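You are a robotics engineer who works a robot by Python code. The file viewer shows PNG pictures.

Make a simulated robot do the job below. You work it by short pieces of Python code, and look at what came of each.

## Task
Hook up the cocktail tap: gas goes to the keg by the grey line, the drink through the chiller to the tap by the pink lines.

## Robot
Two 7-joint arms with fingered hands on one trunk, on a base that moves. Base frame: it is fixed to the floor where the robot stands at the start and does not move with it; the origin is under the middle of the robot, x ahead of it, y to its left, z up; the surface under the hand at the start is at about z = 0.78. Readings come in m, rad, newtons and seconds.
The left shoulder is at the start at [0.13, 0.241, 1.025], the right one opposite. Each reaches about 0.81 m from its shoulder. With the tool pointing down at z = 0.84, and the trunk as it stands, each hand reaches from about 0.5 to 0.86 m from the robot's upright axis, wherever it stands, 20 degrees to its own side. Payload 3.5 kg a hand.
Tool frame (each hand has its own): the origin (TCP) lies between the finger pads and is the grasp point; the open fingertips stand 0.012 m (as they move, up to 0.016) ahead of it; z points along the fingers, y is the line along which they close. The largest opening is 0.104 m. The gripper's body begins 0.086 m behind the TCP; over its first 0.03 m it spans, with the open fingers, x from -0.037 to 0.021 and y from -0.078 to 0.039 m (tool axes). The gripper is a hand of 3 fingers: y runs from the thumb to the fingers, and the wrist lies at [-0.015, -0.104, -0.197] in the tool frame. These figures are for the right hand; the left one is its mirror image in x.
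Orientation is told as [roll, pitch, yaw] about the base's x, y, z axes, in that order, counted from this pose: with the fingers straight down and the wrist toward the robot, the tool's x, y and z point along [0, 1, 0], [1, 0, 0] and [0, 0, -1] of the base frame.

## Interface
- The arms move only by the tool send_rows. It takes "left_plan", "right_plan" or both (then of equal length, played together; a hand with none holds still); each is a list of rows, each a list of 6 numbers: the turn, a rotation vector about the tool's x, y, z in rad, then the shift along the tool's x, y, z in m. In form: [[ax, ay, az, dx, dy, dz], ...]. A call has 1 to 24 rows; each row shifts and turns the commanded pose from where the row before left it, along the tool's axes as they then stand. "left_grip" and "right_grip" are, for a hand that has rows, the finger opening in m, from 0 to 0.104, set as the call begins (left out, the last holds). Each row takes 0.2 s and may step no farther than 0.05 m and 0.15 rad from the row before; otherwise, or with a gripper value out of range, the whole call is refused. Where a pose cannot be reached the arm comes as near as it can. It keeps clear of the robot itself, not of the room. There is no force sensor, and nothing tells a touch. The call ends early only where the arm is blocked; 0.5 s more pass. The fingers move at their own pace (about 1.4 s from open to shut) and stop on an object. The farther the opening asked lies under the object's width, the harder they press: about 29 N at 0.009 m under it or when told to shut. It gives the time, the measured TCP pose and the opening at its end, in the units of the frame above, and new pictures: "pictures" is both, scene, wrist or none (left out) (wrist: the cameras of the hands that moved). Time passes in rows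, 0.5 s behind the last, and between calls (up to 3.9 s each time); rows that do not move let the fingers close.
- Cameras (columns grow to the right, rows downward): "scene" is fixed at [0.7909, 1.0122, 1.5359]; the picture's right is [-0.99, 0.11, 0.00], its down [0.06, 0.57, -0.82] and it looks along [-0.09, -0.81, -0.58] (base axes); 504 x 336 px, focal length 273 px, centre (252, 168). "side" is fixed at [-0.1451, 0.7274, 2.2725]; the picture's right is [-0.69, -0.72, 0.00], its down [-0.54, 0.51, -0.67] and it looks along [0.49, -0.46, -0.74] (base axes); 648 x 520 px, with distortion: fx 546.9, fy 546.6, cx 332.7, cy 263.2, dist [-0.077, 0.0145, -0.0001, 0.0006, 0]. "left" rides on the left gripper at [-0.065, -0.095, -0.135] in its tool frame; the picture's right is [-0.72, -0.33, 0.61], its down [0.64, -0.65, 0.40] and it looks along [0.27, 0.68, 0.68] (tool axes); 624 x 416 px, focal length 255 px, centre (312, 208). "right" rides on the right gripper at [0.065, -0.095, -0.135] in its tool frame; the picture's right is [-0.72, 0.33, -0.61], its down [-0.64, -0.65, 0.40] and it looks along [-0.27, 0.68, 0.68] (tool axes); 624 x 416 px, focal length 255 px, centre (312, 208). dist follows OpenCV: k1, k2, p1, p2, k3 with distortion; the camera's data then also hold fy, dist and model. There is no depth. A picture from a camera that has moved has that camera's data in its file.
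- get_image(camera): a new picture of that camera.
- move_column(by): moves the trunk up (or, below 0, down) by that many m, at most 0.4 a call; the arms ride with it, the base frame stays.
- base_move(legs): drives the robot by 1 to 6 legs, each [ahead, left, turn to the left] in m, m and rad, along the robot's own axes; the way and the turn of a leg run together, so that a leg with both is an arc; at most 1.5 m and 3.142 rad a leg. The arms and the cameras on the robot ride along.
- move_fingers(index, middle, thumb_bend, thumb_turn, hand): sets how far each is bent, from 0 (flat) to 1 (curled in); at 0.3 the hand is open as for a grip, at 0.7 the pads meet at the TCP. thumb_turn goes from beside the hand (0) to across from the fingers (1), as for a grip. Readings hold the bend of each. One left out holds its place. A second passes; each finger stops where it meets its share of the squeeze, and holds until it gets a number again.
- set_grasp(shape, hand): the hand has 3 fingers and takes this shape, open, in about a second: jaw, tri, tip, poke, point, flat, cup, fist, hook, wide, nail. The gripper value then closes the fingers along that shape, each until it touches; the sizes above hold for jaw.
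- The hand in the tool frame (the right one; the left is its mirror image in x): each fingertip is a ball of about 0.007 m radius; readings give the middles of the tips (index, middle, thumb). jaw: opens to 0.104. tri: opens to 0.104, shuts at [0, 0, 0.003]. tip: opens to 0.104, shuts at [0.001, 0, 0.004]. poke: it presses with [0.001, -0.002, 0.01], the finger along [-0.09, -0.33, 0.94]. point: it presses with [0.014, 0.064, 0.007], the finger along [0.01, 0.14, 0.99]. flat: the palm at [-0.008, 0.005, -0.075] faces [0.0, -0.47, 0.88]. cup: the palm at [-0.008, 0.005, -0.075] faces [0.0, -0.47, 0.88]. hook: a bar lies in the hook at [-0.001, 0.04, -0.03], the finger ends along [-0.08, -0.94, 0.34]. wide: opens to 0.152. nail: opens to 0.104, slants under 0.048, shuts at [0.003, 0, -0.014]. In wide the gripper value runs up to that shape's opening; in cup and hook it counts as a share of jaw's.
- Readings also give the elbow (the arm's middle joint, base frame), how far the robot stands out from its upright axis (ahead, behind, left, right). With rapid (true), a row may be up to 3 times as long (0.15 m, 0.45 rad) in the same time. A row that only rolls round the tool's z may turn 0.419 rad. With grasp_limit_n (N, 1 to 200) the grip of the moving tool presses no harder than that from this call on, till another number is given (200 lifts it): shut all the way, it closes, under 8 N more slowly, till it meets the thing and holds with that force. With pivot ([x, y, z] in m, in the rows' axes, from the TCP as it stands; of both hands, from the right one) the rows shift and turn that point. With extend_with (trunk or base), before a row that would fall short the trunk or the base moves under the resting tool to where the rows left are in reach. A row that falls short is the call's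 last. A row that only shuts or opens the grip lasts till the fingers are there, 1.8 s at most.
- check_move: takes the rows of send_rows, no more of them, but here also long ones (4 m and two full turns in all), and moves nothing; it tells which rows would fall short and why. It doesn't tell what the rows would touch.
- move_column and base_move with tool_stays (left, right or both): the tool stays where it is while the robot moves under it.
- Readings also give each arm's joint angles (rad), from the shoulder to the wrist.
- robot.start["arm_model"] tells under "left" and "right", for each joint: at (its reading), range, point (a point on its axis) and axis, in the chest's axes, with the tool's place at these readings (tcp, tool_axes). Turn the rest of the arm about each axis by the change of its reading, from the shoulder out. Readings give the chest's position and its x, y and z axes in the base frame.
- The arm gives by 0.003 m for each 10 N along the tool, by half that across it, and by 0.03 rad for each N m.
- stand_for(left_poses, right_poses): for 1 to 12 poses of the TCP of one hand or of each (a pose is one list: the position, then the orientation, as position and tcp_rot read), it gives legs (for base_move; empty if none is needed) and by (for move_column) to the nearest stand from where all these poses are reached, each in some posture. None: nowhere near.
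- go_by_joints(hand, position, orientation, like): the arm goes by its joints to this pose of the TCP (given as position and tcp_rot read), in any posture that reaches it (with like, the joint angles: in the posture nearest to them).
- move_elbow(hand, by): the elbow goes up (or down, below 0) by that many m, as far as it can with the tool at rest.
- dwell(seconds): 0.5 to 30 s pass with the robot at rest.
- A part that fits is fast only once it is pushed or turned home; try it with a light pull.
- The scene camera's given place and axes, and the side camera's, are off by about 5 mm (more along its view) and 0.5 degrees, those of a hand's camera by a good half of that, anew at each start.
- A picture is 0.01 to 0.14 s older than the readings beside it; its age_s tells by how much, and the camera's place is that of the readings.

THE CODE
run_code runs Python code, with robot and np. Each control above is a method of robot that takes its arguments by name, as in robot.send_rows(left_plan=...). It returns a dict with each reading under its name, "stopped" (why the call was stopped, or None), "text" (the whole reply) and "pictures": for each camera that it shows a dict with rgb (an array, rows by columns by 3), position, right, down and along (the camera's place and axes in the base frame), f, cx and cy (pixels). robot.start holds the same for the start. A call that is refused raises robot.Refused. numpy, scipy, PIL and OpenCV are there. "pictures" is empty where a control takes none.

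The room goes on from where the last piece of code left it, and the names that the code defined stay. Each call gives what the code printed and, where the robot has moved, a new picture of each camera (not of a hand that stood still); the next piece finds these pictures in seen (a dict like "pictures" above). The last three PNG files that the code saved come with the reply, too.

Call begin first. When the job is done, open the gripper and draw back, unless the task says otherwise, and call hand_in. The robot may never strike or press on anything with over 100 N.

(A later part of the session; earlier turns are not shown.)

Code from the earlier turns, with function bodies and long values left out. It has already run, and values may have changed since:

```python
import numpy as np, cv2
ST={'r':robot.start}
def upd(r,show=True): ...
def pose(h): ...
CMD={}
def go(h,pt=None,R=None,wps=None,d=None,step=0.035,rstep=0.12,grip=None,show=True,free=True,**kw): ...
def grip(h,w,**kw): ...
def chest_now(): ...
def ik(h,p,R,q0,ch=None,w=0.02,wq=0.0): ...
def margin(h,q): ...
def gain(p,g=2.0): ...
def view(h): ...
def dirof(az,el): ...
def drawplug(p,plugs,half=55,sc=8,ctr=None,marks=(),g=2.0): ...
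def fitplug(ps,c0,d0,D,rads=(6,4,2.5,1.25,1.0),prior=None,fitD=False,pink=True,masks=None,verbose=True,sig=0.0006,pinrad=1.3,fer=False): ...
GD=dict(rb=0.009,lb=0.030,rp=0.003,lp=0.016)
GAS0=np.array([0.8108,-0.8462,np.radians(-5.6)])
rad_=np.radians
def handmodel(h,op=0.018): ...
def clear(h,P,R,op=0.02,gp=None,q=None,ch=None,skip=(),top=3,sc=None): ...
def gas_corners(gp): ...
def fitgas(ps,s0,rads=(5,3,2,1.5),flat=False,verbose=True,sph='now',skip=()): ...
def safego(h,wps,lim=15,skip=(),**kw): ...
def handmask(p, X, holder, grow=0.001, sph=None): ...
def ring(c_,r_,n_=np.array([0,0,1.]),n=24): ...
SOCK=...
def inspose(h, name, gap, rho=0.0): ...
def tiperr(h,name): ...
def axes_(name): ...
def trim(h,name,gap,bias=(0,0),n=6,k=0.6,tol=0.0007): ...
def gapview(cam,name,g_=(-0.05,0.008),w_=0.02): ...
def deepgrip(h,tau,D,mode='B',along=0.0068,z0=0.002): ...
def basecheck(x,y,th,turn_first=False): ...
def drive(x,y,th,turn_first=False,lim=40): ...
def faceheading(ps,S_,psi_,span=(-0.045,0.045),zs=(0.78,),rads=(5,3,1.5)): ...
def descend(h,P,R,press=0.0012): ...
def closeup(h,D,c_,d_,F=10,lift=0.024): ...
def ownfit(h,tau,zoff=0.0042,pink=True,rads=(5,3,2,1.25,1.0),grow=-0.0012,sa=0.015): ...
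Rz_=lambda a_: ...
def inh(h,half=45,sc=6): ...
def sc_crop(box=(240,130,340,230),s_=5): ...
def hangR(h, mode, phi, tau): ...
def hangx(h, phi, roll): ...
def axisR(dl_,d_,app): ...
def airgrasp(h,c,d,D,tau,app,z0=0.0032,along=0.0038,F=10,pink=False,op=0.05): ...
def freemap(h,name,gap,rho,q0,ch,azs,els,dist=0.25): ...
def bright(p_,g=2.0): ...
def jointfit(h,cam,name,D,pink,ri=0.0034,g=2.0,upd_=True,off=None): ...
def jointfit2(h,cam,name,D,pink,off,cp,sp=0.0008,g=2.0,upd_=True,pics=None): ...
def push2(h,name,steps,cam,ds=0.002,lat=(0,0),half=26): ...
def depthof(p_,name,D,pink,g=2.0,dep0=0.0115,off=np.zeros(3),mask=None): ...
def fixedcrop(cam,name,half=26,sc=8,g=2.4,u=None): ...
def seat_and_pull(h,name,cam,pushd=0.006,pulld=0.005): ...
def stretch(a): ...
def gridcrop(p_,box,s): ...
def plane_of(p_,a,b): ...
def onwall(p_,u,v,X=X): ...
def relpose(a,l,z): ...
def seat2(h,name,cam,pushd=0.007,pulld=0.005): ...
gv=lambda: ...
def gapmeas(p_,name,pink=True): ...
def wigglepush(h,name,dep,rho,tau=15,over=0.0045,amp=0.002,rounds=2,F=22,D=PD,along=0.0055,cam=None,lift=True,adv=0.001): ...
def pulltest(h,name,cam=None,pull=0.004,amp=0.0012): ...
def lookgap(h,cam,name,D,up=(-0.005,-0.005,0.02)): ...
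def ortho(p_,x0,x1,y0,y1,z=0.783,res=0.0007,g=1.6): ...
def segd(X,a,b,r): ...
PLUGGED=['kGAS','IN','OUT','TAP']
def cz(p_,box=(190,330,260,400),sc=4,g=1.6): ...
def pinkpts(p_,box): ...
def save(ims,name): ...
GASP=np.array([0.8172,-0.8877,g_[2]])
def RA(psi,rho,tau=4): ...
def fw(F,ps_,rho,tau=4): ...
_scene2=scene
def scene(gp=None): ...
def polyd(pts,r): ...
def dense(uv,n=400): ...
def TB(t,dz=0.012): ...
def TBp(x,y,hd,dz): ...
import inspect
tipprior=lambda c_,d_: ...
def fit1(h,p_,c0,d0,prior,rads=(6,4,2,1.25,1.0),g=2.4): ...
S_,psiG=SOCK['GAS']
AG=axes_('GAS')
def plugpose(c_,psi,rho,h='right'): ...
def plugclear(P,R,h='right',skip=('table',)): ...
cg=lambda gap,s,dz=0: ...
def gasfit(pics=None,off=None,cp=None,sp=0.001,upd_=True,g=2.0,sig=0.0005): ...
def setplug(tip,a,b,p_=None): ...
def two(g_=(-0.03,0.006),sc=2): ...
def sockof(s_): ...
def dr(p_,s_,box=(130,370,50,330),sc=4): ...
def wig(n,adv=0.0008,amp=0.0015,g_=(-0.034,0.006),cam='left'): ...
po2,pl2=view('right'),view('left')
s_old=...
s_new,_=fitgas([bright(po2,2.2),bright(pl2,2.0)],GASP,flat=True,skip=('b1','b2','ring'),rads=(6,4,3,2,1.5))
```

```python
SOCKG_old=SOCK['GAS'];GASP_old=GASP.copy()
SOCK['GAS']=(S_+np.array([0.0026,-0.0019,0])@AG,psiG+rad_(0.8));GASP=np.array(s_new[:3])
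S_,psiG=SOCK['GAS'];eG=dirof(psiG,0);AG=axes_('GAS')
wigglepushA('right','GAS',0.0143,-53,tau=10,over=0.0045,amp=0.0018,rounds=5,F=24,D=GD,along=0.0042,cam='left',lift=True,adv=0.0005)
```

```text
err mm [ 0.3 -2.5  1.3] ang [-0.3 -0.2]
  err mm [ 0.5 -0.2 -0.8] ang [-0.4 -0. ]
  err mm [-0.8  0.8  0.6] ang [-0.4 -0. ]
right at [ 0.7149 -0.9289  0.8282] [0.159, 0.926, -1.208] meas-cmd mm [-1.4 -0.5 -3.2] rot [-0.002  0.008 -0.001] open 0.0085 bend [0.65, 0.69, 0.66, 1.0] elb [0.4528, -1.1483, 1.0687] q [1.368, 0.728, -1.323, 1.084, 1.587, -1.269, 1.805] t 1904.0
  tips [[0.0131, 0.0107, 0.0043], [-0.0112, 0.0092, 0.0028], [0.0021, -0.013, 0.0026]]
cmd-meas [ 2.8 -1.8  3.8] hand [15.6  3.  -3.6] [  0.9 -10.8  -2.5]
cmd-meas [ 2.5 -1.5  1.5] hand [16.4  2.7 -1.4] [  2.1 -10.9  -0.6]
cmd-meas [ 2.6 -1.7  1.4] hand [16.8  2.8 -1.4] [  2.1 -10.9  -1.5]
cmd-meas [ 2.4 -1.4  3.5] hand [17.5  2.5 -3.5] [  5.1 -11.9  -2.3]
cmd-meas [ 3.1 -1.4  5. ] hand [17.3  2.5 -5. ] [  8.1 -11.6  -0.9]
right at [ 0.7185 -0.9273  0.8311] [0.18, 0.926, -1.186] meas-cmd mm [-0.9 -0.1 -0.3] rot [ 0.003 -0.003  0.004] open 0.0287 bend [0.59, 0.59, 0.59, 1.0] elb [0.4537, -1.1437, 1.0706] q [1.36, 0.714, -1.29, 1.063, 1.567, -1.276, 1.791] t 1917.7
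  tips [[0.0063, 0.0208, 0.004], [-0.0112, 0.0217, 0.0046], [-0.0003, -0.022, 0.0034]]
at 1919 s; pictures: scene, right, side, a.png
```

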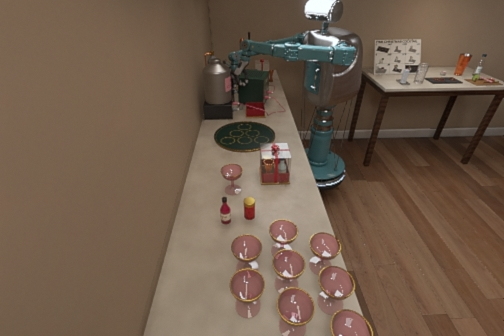

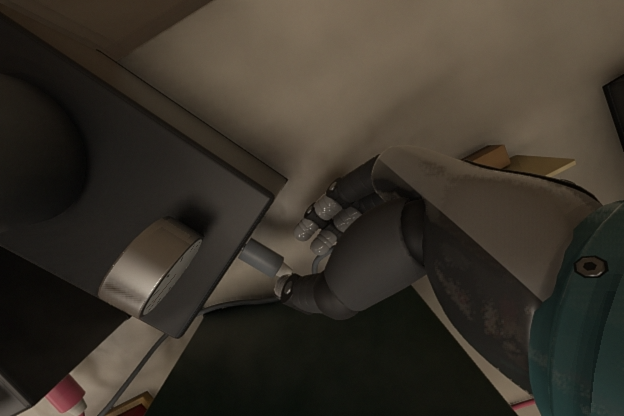

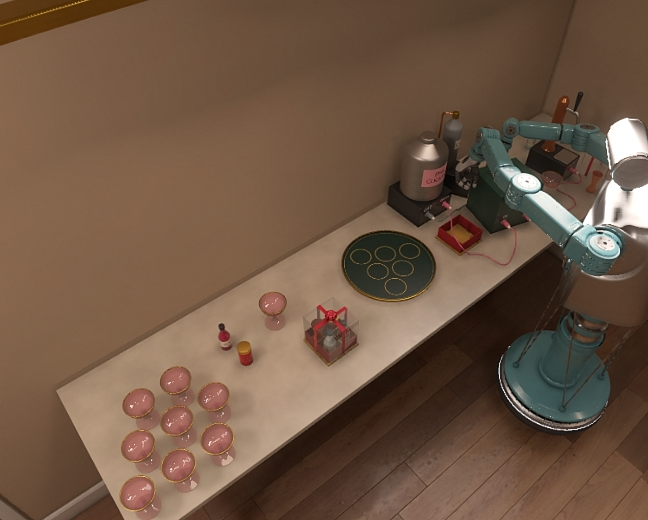

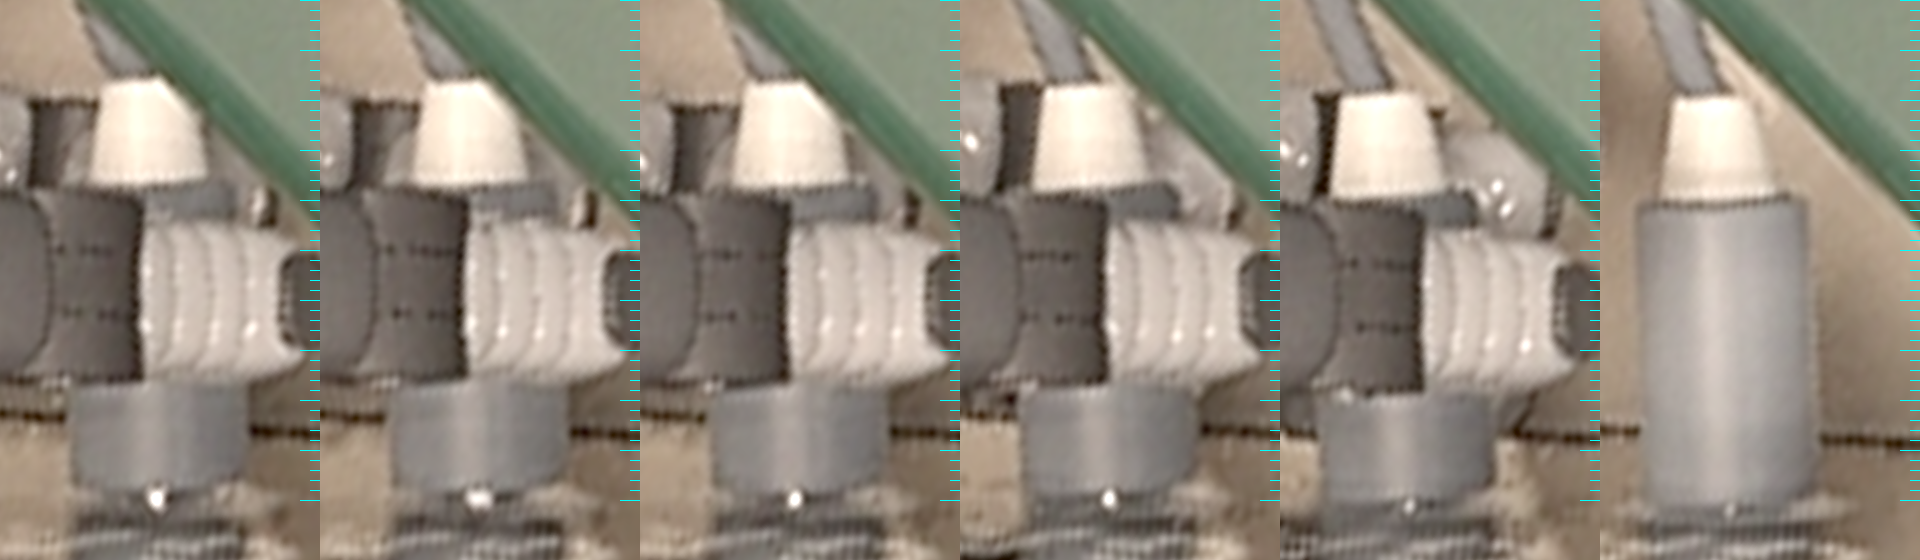

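```python
po2,pl2=view('right'),view('left')
s_new,_=fitgas([bright(po2,2.2),bright(pl2,2.0)],GASP,flat=True,skip=('b1','b2','ring'),rads=(6,4,3,2,1.5))
print(np.round(AG@(sockof(s_new)-S_)*1000,1),np.degrees([s_new[2]]),GAS0,np.degrees(GAS0[2]))
for p_ in (po2,pl2):
    s_,_=fitgas([bright(p_,2.2)],s_new[:3],flat=True,skip=('b1','b2','ring'),rads=(4,3,2,1.5));print(np.round(AG@(sockof(s_)-S_)*1000,1))
print(gas_corners(s_new[:3]))
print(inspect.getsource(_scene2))
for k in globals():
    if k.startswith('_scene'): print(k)
save([dr(po2,s_new,box=(0,360,0,330),sc=3),dr(pl2,s_new,box=(0,200,330,624),sc=3)],'a.png')
```

```text
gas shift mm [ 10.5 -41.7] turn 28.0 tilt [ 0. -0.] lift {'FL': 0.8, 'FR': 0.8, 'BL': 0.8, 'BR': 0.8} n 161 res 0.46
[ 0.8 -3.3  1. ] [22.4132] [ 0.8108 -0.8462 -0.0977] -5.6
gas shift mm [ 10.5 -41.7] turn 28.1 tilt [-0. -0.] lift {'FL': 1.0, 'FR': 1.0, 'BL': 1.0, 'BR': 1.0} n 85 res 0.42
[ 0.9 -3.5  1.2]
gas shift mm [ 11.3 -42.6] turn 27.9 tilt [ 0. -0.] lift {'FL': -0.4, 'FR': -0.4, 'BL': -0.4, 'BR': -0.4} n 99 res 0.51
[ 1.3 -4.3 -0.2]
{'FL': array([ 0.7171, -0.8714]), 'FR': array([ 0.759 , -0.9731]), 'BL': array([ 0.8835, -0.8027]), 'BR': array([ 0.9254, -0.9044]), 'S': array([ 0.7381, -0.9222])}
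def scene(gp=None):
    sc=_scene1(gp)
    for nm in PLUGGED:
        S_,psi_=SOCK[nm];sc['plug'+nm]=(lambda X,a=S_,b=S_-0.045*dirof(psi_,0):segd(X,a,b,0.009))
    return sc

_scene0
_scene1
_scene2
at 1919 s; pictures: a.png
```

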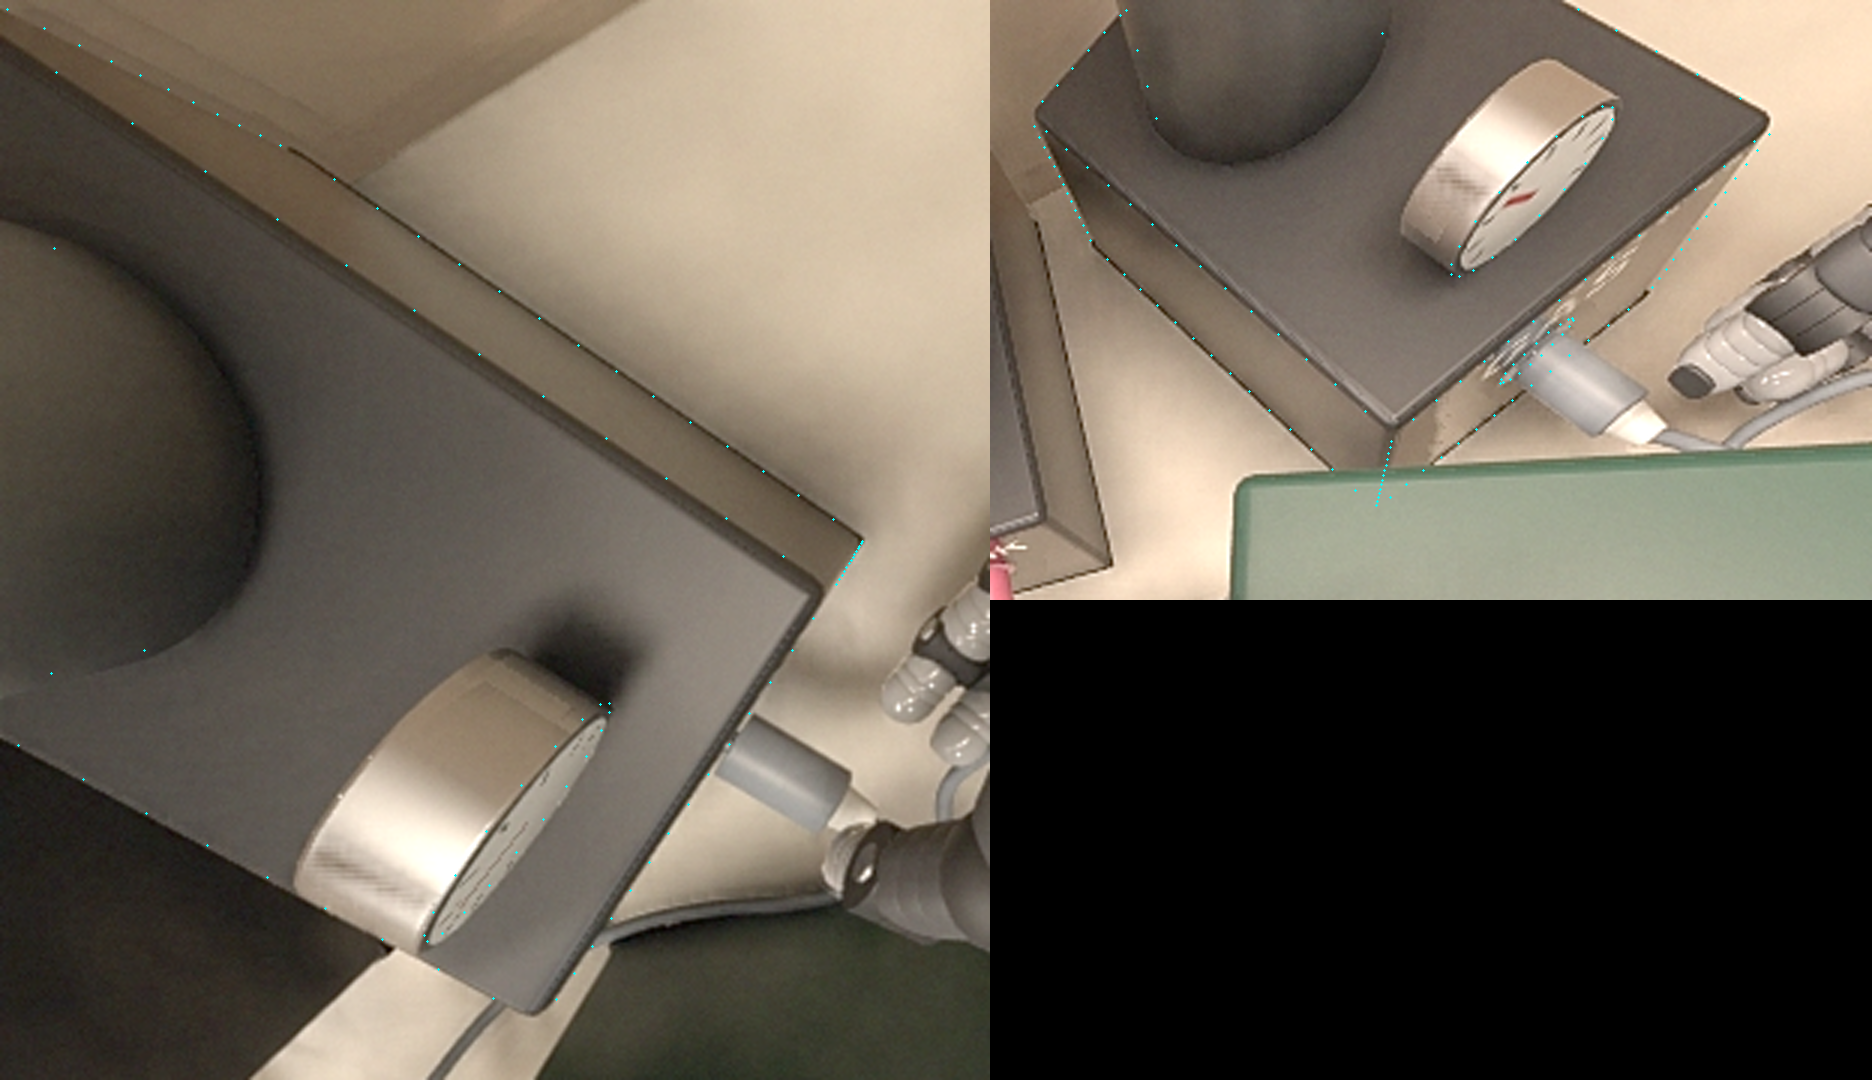

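```python
GASP=np.array(s_new[:3]);psiG=s_new[2];eG=dirof(psiG,0);S1=sockof(s_new);S1[2]=0.83
SOCK['GAS']=(S1,psiG);S_=S1;AG=axes_('GAS')
m=handmask(po2,S_-0.015*eG,'right',grow=0.0)
c_,d_,_=fitplug([bright(po2,2.2),bright(pl2,2.0)],S_-0.016*eG,eG,GD,rads=(4,3,2,1.25,1.0),masks=[m,None],pink=False,fer=True,pinrad=0,sig=0.0005,prior=lambda c_,d_:np.r_[(c_[2]-0.83)/0.001,d_[2]/0.03])
print([np.round(AG@(c_+o_+0.015*d_-S_)*1000,1) for o_ in fitplug.off],np.degrees(psiG))
save([drawplug(po2,[(c_+fitplug.off[0],d_,GD)],half=40,sc=9,g=2.4),drawplug(pl2,[(c_+fitplug.off[1],d_,GD)],half=40,sc=9,g=2.2,marks=[ring(S_,0.012,eG)])],'a.png')
```

```text
plug c [ 0.7238 -0.9285  0.828 ] az/el deg [24.9 -2.8] n [(64, 0), (49, 0)] med px 0.22  [[0.1, 0.4, -0.1], [-0.1, -0.4, -0.5]]
[array([-0.4,  0.5, -2.8]), array([-0.8, -0.1, -3.2])] 22.413198532119168
at 1919 s; pictures: a.png
```

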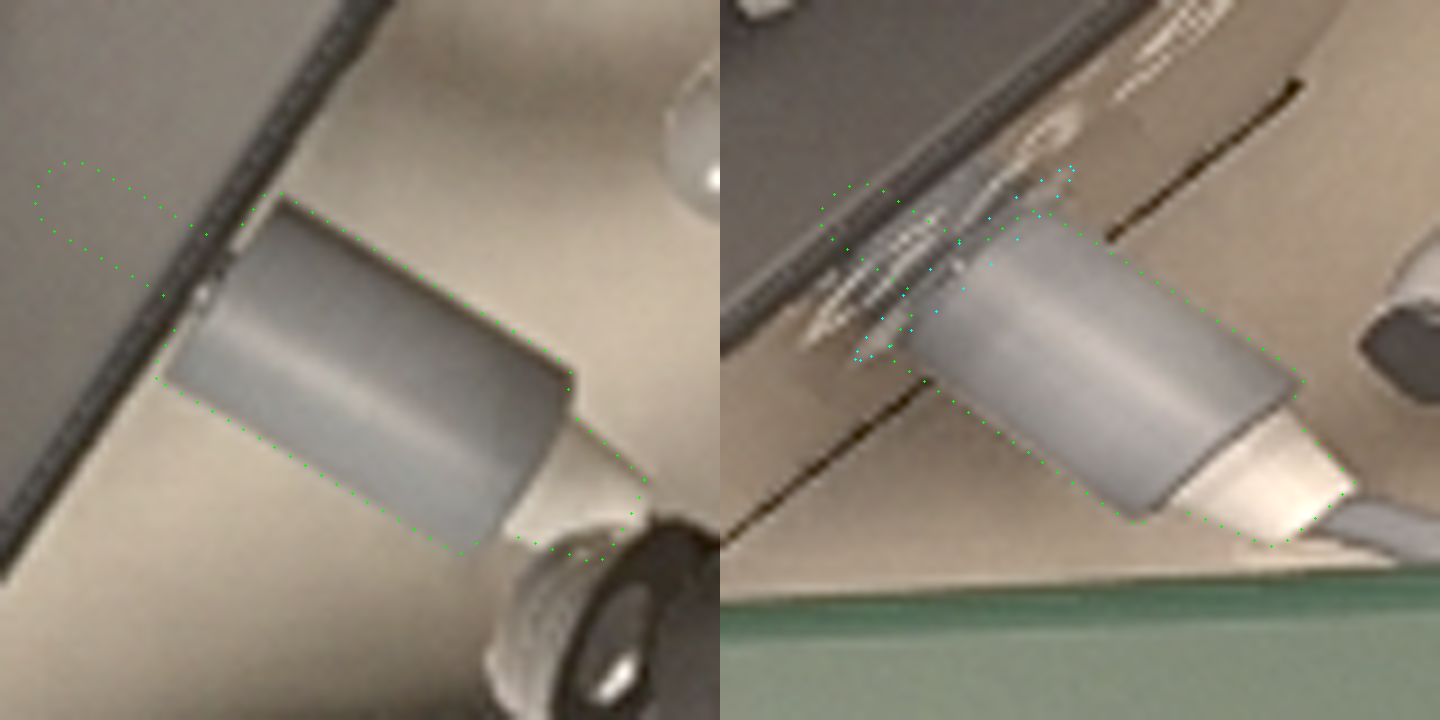

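```python
SOCK['GAS']=(S_+np.array([0,0.0003,-0.0006])@AG,psiG);S_=SOCK['GAS'][0]
deepgrip('right',10,GD,'A',along=0.0045,z0=0.0038)
P,R=inspose('right','GAS',-0.0148,-53)
go('right',P,R,step=0.008,show=False,grip=0.028);trim('right','GAS',-0.0148,n=5,tol=0.0005)
grip('right',0.0,grasp_limit_n=22);upd(robot.dwell(seconds=0.5),False)
print(np.round(tiperr('right','GAS')[0]*1000,1),np.round(AG@(CMD['right'][0]-pose('right')[0])*1000,1),ST['r']['right_fingertips'],ST['r']['right_opening'])
save([gapview('left','GAS',g_=(-0.05,0.008),w_=0.02),cz(view('right'),(200,320,230,360),5,2.4)],'b.png')
```

```text
err mm [-1.  -1.1 -0.8] ang [-0.1  0.1]
  err mm [ 0.8  0.3 -1.1] ang [-0.1  0.1]
  err mm [ 1.5 -0.1  1. ] ang [-0.1  0.1]
right at [ 0.7204 -0.9318  0.8323] [0.178, 0.925, -1.176] meas-cmd mm [ 1.3  1.  -0.2] rot [ 0.001 -0.001  0.001] open 0.0127 bend [0.66, 0.66, 0.65, 1.0] elb [0.4531, -1.1436, 1.0744] q [1.37, 0.719, -1.309, 1.047, 1.588, -1.274, 1.763] t 1922.6
  tips [[0.0061, 0.0141, 0.0041], [-0.0113, 0.0129, 0.0036], [0.0005, -0.0134, 0.0028]]
[16.1  0.3  0.7] [-1.5 -0.2  0.2] [[0.0061, 0.0141, 0.0041], [-0.0113, 0.0129, 0.0036], [0.0005, -0.0134, 0.0028]] 0.0122
at 1923 s; pictures: scene, right, side, b.png
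```

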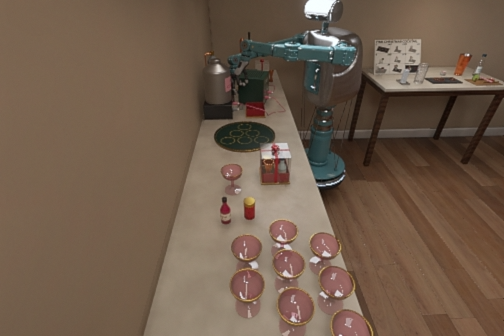

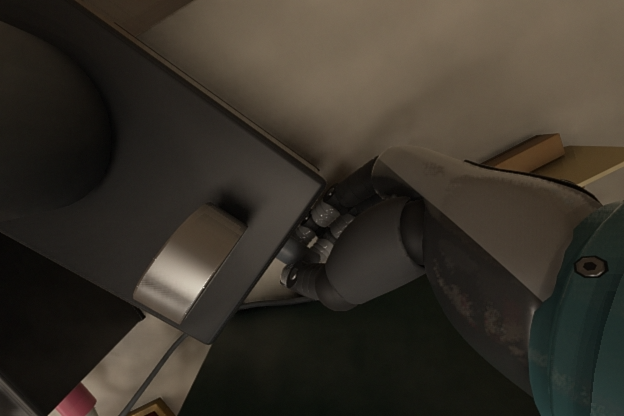

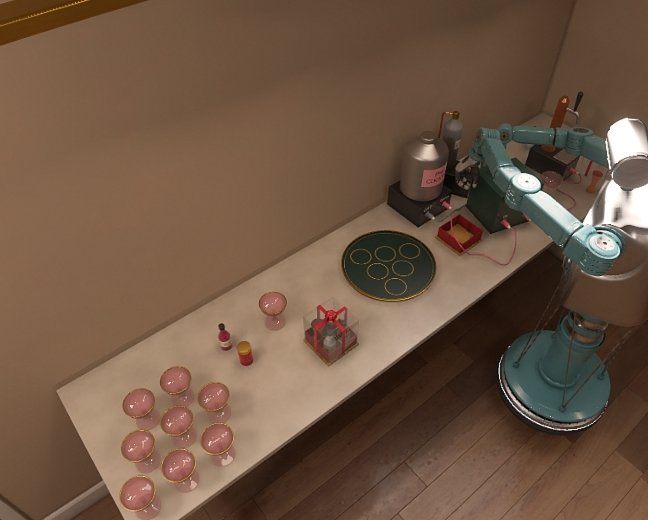

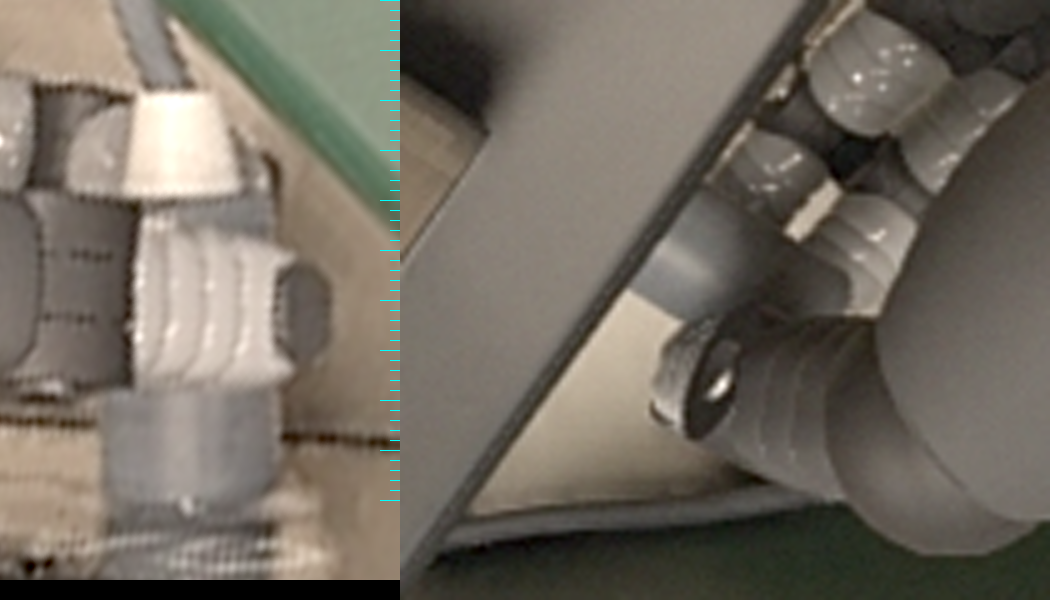

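```python
go('right',d=np.array([0.0058,0.0006,-0.0004])@AG,step=0.002,show=False,free=False)
wig(4,adv=0.0005,amp=0.0018,g_=(-0.05,0.008))
```

```text
cmd-meas [2.5 0.3 0.8] hand [18.4  0.6 -0.5] [  6.1 -11.3  -1.1] 0.0118
cmd-meas [2.8 0.  0.6] hand [18.6  0.8 -0.3] [  6.1 -10.8  -0.3] 0.0117
cmd-meas [4.  0.3 1. ] hand [17.9  0.6 -0.7] [  6.1 -10.8  -1. ] 0.0117
cmd-meas [4.3 0.  0.9] hand [18.1  0.9 -0.7] [  6.1 -10.8  -1. ] 0.0117
at 1932 s; pictures: scene, side, a.png
```

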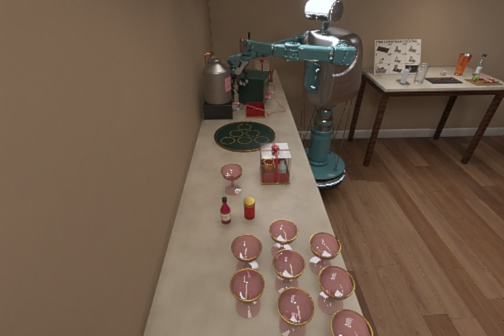

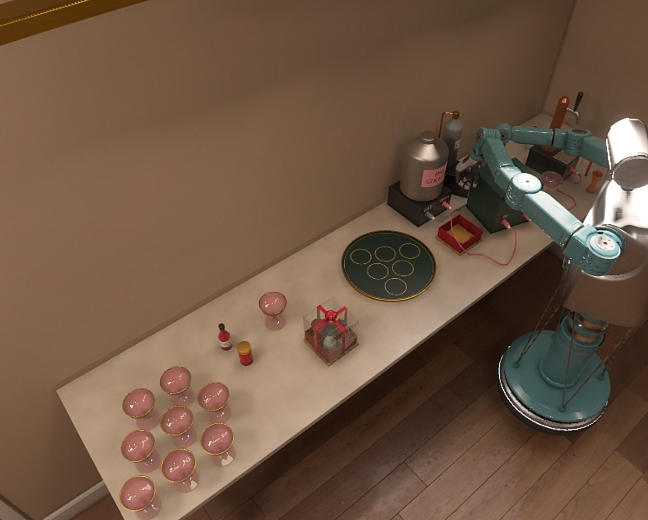

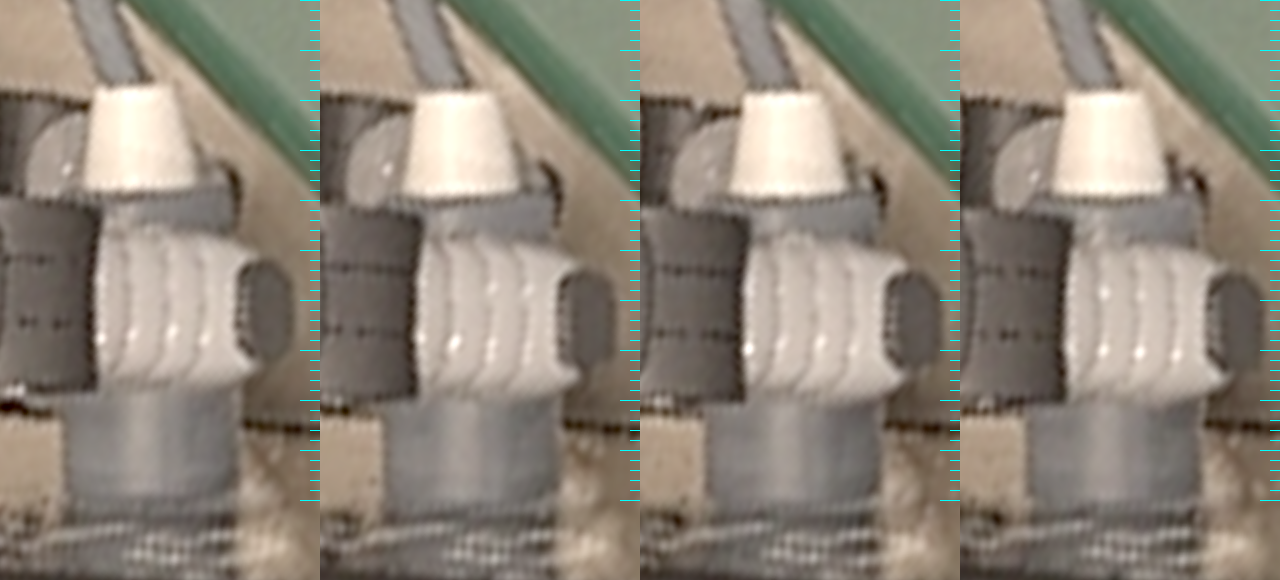

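```python
pulltest('right','GAS',pull=0.0078)
po2,pl2=view('right'),view('left')
s_new,_=fitgas([bright(po2,2.2),bright(pl2,2.0)],GASP,flat=True,skip=('b1','b2','ring'),rads=(6,4,3,2,1.5))
im=gapview('left','GAS',g_=(-0.05,0.008),w_=0.02);im2=gapview('right','GAS',g_=(-0.05,0.008),w_=0.02)
save([im,im2,drawplug(pl2,[],half=36,sc=8,g=2.0,ctr=S_-0.015*eG),drawplug(po2,[],half=36,sc=8,g=2.4,ctr=S_-0.015*eG)],'a.png')
```

```text
pull: cmd-meas [-1.2 -1.7  1.2] hand [15.8  2.4 -0.6]
right at [ 0.7206 -0.9312  0.8322] [0.179, 0.927, -1.18] meas-cmd mm [0.7 0.6 0.1] rot [ 0.003 -0.001 -0.004] open 0.0292 bend [0.59, 0.6, 0.59, 1.0] elb [0.4567, -1.1482, 1.073] q [1.381, 0.719, -1.325, 1.049, 1.599, -1.271, 1.766] t 1937.8
  tips [[0.006, 0.0212, 0.0038], [-0.0111, 0.0212, 0.004], [-0.0004, -0.0222, 0.0026]]
gas shift mm [ 10.4 -42. ] turn 28.1 tilt [0. 0.] lift {'FL': 1.1, 'FR': 1.1, 'BL': 1.1, 'BR': 1.1} n 164 res 0.36
at 1939 s; pictures: scene, right, side, a.png
```

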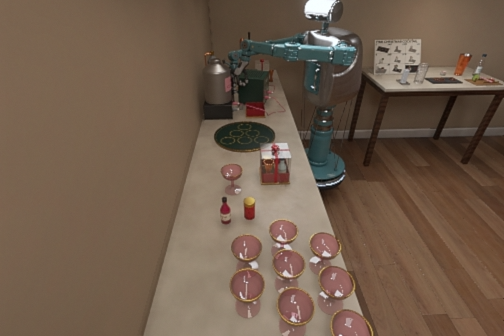

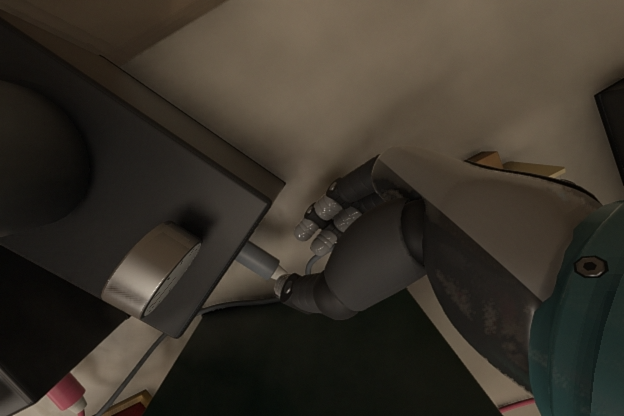

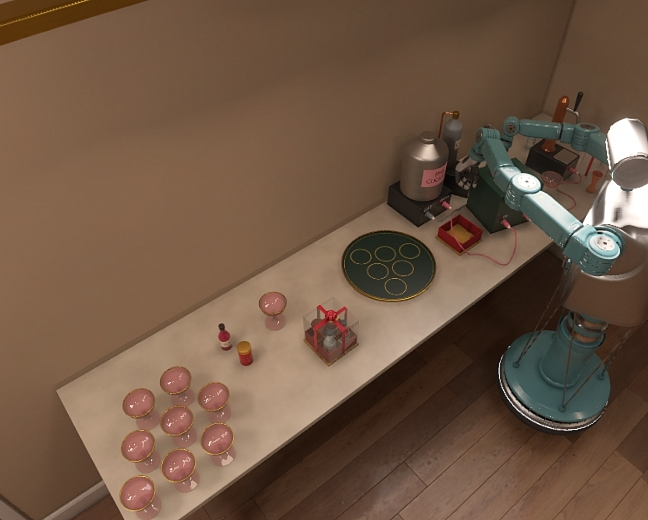

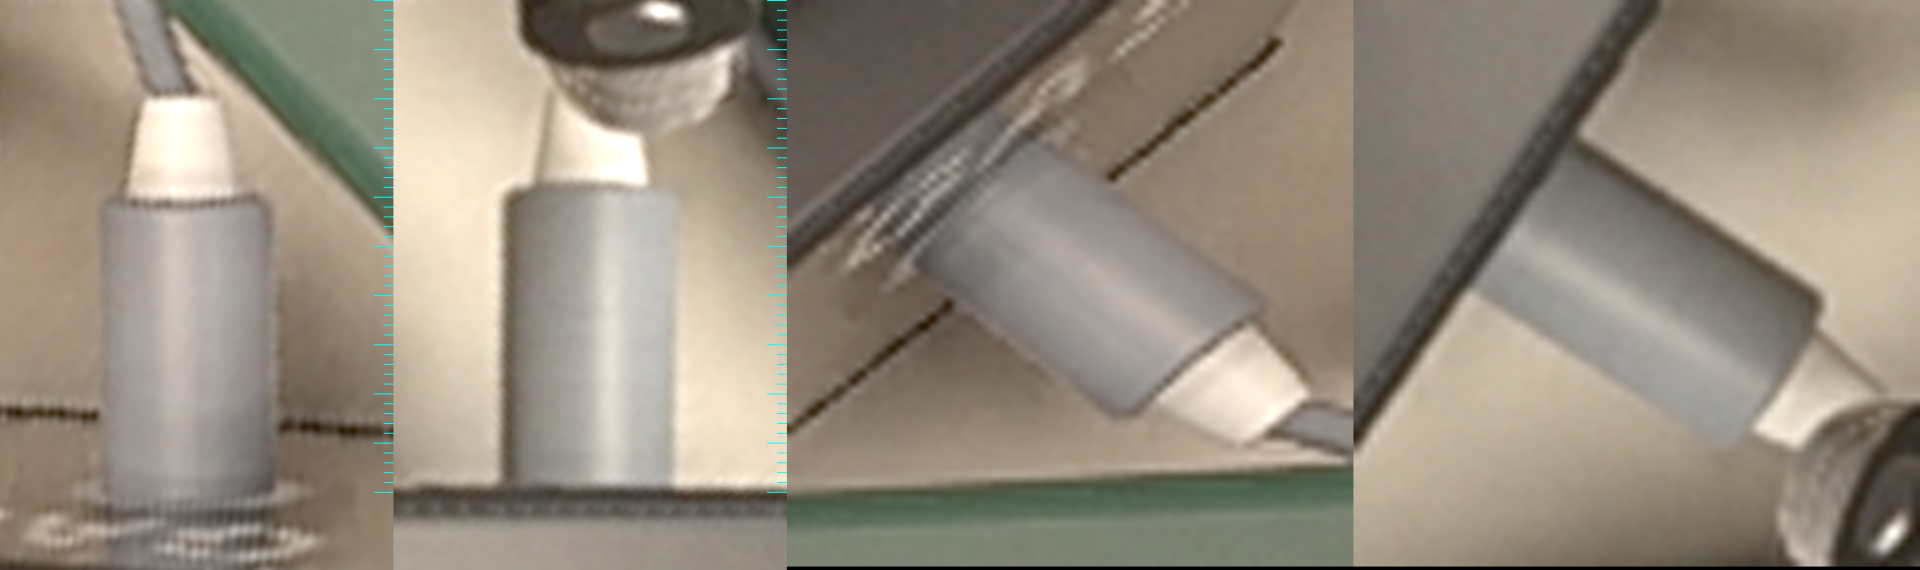

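```python
GASP=np.array(s_new[:3]);psiG=s_new[2];eG=dirof(psiG,0);S_=np.r_[sockof(s_new)[:2],0.83];SOCK['GAS']=(S_,psiG);AG=axes_('GAS')
print(PLUGGED)
if 'GAS' not in PLUGGED: (PLUGGED.append if isinstance(PLUGGED,list) else PLUGGED.add)('GAS')
print(scene()['gasstand'](np.array([S_,S_-0.06*AG[1]+0.02*eG])))
q=np.array(ST['r']['right_joint angles']);ch=chest_now()
for rho in (-55,-62,-70):
  for tau in (0,-8):
    for z in (0.825,0.84):
        R=RA(np.degrees(psiG),rho,tau);C=S_+0.018*eG-0.055*AG[1];C[2]=z
        P=C-0.012*AG[1];qq=q
        for _ in range(4): qq,e_,_p=ik('right',P,R,qq,ch,w=0.01,wq=0.05)
        print(rho,tau,z,round(e_,4),round(margin('right',qq).min(),2),clear('right',P,R,0.002,q=qq,ch=ch,top=4))
```

```text
['kGAS', 'IN', 'OUT', 'TAP', 'DRINK']
[-0.     0.005]
-55 0 0.825 0.0444 0.16 [(-2.5, 'gasstand', 'thumb'), (22.6, 'table', 'middle'), (31.2, 'wall', 'camera'), (37.2, 'gauge', 'thumb')]
-55 0 0.84 0.0416 0.16 [(-2.5, 'gasstand', 'thumb'), (31.2, 'wall', 'camera'), (33.1, 'gauge', 'thumb'), (37.6, 'table', 'middle')]
-55 -8 0.825 0.0669 0.16 [(-2.5, 'gasstand', 'thumb'), (17.0, 'wall', 'camera'), (23.4, 'table', 'middle'), (37.1, 'gauge', 'thumb')]
-55 -8 0.84 0.0643 0.16 [(-2.5, 'gasstand', 'thumb'), (17.0, 'wall', 'camera'), (33.1, 'gauge', 'thumb'), (38.4, 'table', 'middle')]
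-62 0 0.825 0.0575 0.16 [(-1.9, 'gasstand', 'thumb'), (16.8, 'table', 'middle'), (21.9, 'wall', 'camera'), (39.4, 'gauge', 'thumb')]
-62 0 0.84 0.0545 0.16 [(-1.9, 'gasstand', 'thumb'), (21.9, 'wall', 'camera'), (31.8, 'table', 'middle'), (33.7, 'gauge', 'thumb')]
-62 -8 0.825 0.0797 0.16 [(-1.9, 'gasstand', 'thumb'), (8.0, 'wall', 'camera'), (17.5, 'table', 'middle'), (39.4, 'gauge', 'thumb')]
-62 -8 0.84 0.0769 0.16 [(-1.9, 'gasstand', 'thumb'), (8.0, 'wall', 'camera'), (32.5, 'table', 'middle'), (33.7, 'gauge', 'thumb')]
-70 0 0.825 0.0733 0.16 [(-1.1, 'gasstand', 'thumb'), (10.5, 'table', 'middle'), (12.0, 'wall', 'camera'), (41.0, 'gauge', 'thumb')]
-70 0 0.84 0.0699 0.16 [(-1.1, 'gasstand', 'thumb'), (12.0, 'wall', 'camera'), (25.5, 'table', 'middle'), (34.2, 'gauge', 'thumb')]
-70 -8 0.825 0.0951 0.16 [(-1.6, 'wall', 'camera'), (-1.0, 'gasstand', 'thumb'), (11.0, 'table', 'middle'), (41.0, 'gauge', 'thumb')]
-70 -8 0.84 0.092 0.16 [(-1.6, 'wall', 'camera'), (-1.0, 'gasstand', 'thumb'), (26.0, 'table', 'middle'), (34.2, 'gauge', 'thumb')]
at 1939 s; pictures: none, as the robot has not moved
```

```python
res=[]
sc_=scene();C=S_+0.016*eG-0.055*AG[1]
for psi in (22,5,-10):
 for rho in (-40,-50,-58):
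  for tau in (0,10,20,30):
    for z in (0.835,):
        R=RA(psi,rho,tau);C[2]=z
        P=C-0.014*AG[1];qq=q
        for _ in range(3): qq,e_,_p=ik('right',P-0.012*AG[1],R,qq,ch,w=0.01,wq=0.05)
        if e_>0.002: continue
        parts={k:np.c_[P+v[:,:3]@R.T,v[:,3]] for k,v in handmodel('right',0.002).items()}
        Sx=np.concatenate(list(parts.values()));dd=sc_['gasstand'](Sx[:,:3])-Sx[:,3];j=dd.argmin()
        print(psi,rho,tau,round(margin('right',qq).min(),2),'first',np.round(dd[j]*1000,1),np.round(AG@(Sx[j,:3]-C)*1000),clear('right',P,R,0.002,q=qq,ch=ch,top=3,skip=('gasstand',)))
```

```text
22 -40 10 0.53 first -1.5 [ 1. -6.  3.] [(31.8, 'gauge', 'thumb'), (36.7, 'table', 'middle'), (47.2, 'plugGAS', 'thumb')]
22 -40 20 0.85 first -1.9 [-5. -7. 25.] [(31.8, 'gauge', 'thumb'), (34.8, 'table', 'middle'), (47.4, 'plugGAS', 'thumb')]
22 -40 30 0.91 first -2.7 [-8. -6. 24.] [(31.5, 'gauge', 'thumb'), (32.9, 'table', 'middle'), (47.6, 'plugGAS', 'thumb')]
22 -50 20 0.71 first -0.8 [ 1. -7.  4.] [(31.6, 'table', 'middle'), (35.2, 'gauge', 'thumb'), (48.2, 'plugGAS', 'thumb')]
22 -50 30 1.0 first -0.6 [ 2. -7.  4.] [(30.0, 'table', 'middle'), (34.9, 'gauge', 'thumb'), (48.5, 'plugGAS', 'thumb')]
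22 -58 20 0.46 first -0.1 [ 1. -7.  5.] [(26.8, 'table', 'middle'), (37.0, 'gauge', 'thumb'), (49.0, 'plugGAS', 'thumb')]
22 -58 30 0.87 first 0.1 [ 2. -8.  5.] [(24.5, 'table', 'middle'), (36.8, 'gauge', 'thumb'), (47.2, 'rack', 'palm')]
5 -40 10 0.72 first -2.0 [-1. -7. 26.] [(31.1, 'gauge', 'thumb'), (36.7, 'table', 'middle'), (48.3, 'plugGAS', 'thumb')]
5 -40 20 0.73 first -3.2 [-3. -6. 25.] [(30.1, 'gauge', 'thumb'), (34.8, 'table', 'middle'), (47.2, 'rack', 'middle')]
5 -40 30 0.46 first -4.7 [-5. -4. 24.] [(29.0, 'gauge', 'thumb'), (30.5, 'chiller', 'wrist'), (32.9, 'table', 'middle')]
5 -50 10 0.66 first -0.4 [ 3. -7.  4.] [(33.1, 'table', 'middle'), (35.0, 'gauge', 'thumb'), (49.0, 'plugGAS', 'thumb')]
5 -50 20 0.86 first -0.2 [ 3. -7.  4.] [(31.6, 'table', 'middle'), (34.3, 'gauge', 'thumb'), (43.3, 'rack', 'middle')]
5 -50 30 0.56 first -0.5 [-7. -8. 25.] [(30.0, 'table', 'middle'), (30.6, 'rack', 'middle'), (33.3, 'gauge', 'thumb')]
5 -58 10 0.52 first 0.2 [ 3. -8.  5.] [(28.7, 'table', 'middle'), (37.0, 'gauge', 'thumb'), (49.7, 'plugGAS', 'thumb')]
5 -58 20 0.92 first 0.5 [ 3. -8.  5.] [(26.8, 'table', 'middle'), (36.6, 'gauge', 'thumb'), (39.2, 'rack', 'palm')]
5 -58 30 0.68 first 0.8 [ 3. -8.  5.] [(24.5, 'table', 'middle'), (25.2, 'rack', 'palm'), (36.0, 'gauge', 'thumb')]
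-10 -40 0 0.42 first -0.3 [ 4. -7.  3.] [(32.7, 'gauge', 'thumb'), (38.3, 'table', 'middle'), (49.4, 'plugGAS', 'thumb')]
-10 -40 10 0.67 first -1.9 [ 1. -7. 26.] [(31.1, 'gauge', 'thumb'), (36.7, 'table', 'middle'), (43.0, 'rack', 'middle')]
-10 -40 20 0.38 first -3.7 [-1. -5. 25.] [(29.4, 'gauge', 'thumb'), (34.7, 'rack', 'middle'), (34.8, 'table', 'middle')]
-10 -40 30 0.13 first -6.3 [-8. -3. 33.] [(17.4, 'chiller', 'flange'), (26.5, 'rack', 'middle'), (27.6, 'gauge', 'thumb')]
-10 -50 0 0.47 first 0.2 [ 4. -8.  4.] [(34.5, 'table', 'middle'), (35.9, 'gauge', 'thumb'), (47.6, 'rack', 'middle')]
-10 -50 10 0.76 first 0.5 [ 4. -8.  4.] [(33.1, 'table', 'middle'), (34.9, 'gauge', 'thumb'), (38.2, 'rack', 'middle')]
-10 -50 20 0.44 first 0.1 [-3. -9. 26.] [(27.9, 'rack', 'middle'), (31.6, 'table', 'middle'), (33.4, 'gauge', 'thumb')]
-10 -50 30 0.15 first -2.1 [-5. -7. 25.] [(18.0, 'rack', 'middle'), (19.7, 'chiller', 'wrist'), (30.0, 'table', 'middle')]
-10 -58 0 0.44 first 0.8 [ 4. -8.  5.] [(30.1, 'table', 'middle'), (37.6, 'gauge', 'thumb'), (45.4, 'rack', 'middle')]
-10 -58 10 0.85 first 0.9 [ -8.  -8. -10.] [(28.7, 'table', 'middle'), (33.9, 'rack', 'middle'), (37.1, 'gauge', 'thumb')]
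-10 -58 20 0.52 first 0.4 [ -6.  -7. -11.] [(21.9, 'rack', 'middle'), (26.8, 'table', 'middle'), (36.1, 'gauge', 'thumb')]
-10 -58 30 0.2 first 0.1 [ -5.  -7. -12.] [(10.8, 'rack', 'middle'), (17.5, 'chiller', 'wrist'), (24.5, 'table', 'middle')]
at 1939 s; pictures: none, as the robot has not moved
```

```python
Pn,Rn=CMD['right'];Rp=RA(18,-55,22);C=S_+0.016*eG-0.055*AG[1];C[2]=0.835
W=[(Pn-0.02*Rn[:,2]+[0,0,0.02],Rn),(C-0.045*AG[1]-0.02*eG+[0,0,0.03],Rp)]
safego('right',W,lim=12,step=0.015,rstep=0.06)
save([cv2.resize(gain(view('right'),2.0),None,fx=1.5,fy=1.5),cv2.resize(gain(view('left'),1.7),None,fx=1.5,fy=1.5)],'a.png')
```

```text
seg 0 ikerr 0.0000 margin 0.62 q [ 1.45  0.84 -1.29  1.11  1.63 -1.39  1.73] [(24.8, 'gasstand', 'index'), (25.3, 'rack', 'middle')] other 186
 seg 1 ikerr 0.0000 margin 0.67 q [ 1.38  0.83 -1.24  0.94  1.64 -1.19  1.75] [(19.3, 'gasstand', 'thumb'), (36.2, 'rack', 'middle'), (51.5, 'table', 'middle')] other 203
right at [ 0.7735 -1.015   0.8661] [0.379, 0.958, -1.257] meas-cmd mm [0.9 1.6 1.1] rot [-0.003  0.002  0.004] open 0.0292 bend [0.59, 0.6, 0.59, 1.0] elb [0.4437, -1.1697, 1.0851] q [1.379, 0.819, -1.216, 0.925, 1.62, -1.203, 1.747] t 1941.2
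at 1941 s; pictures: scene, right, side, a.png
```

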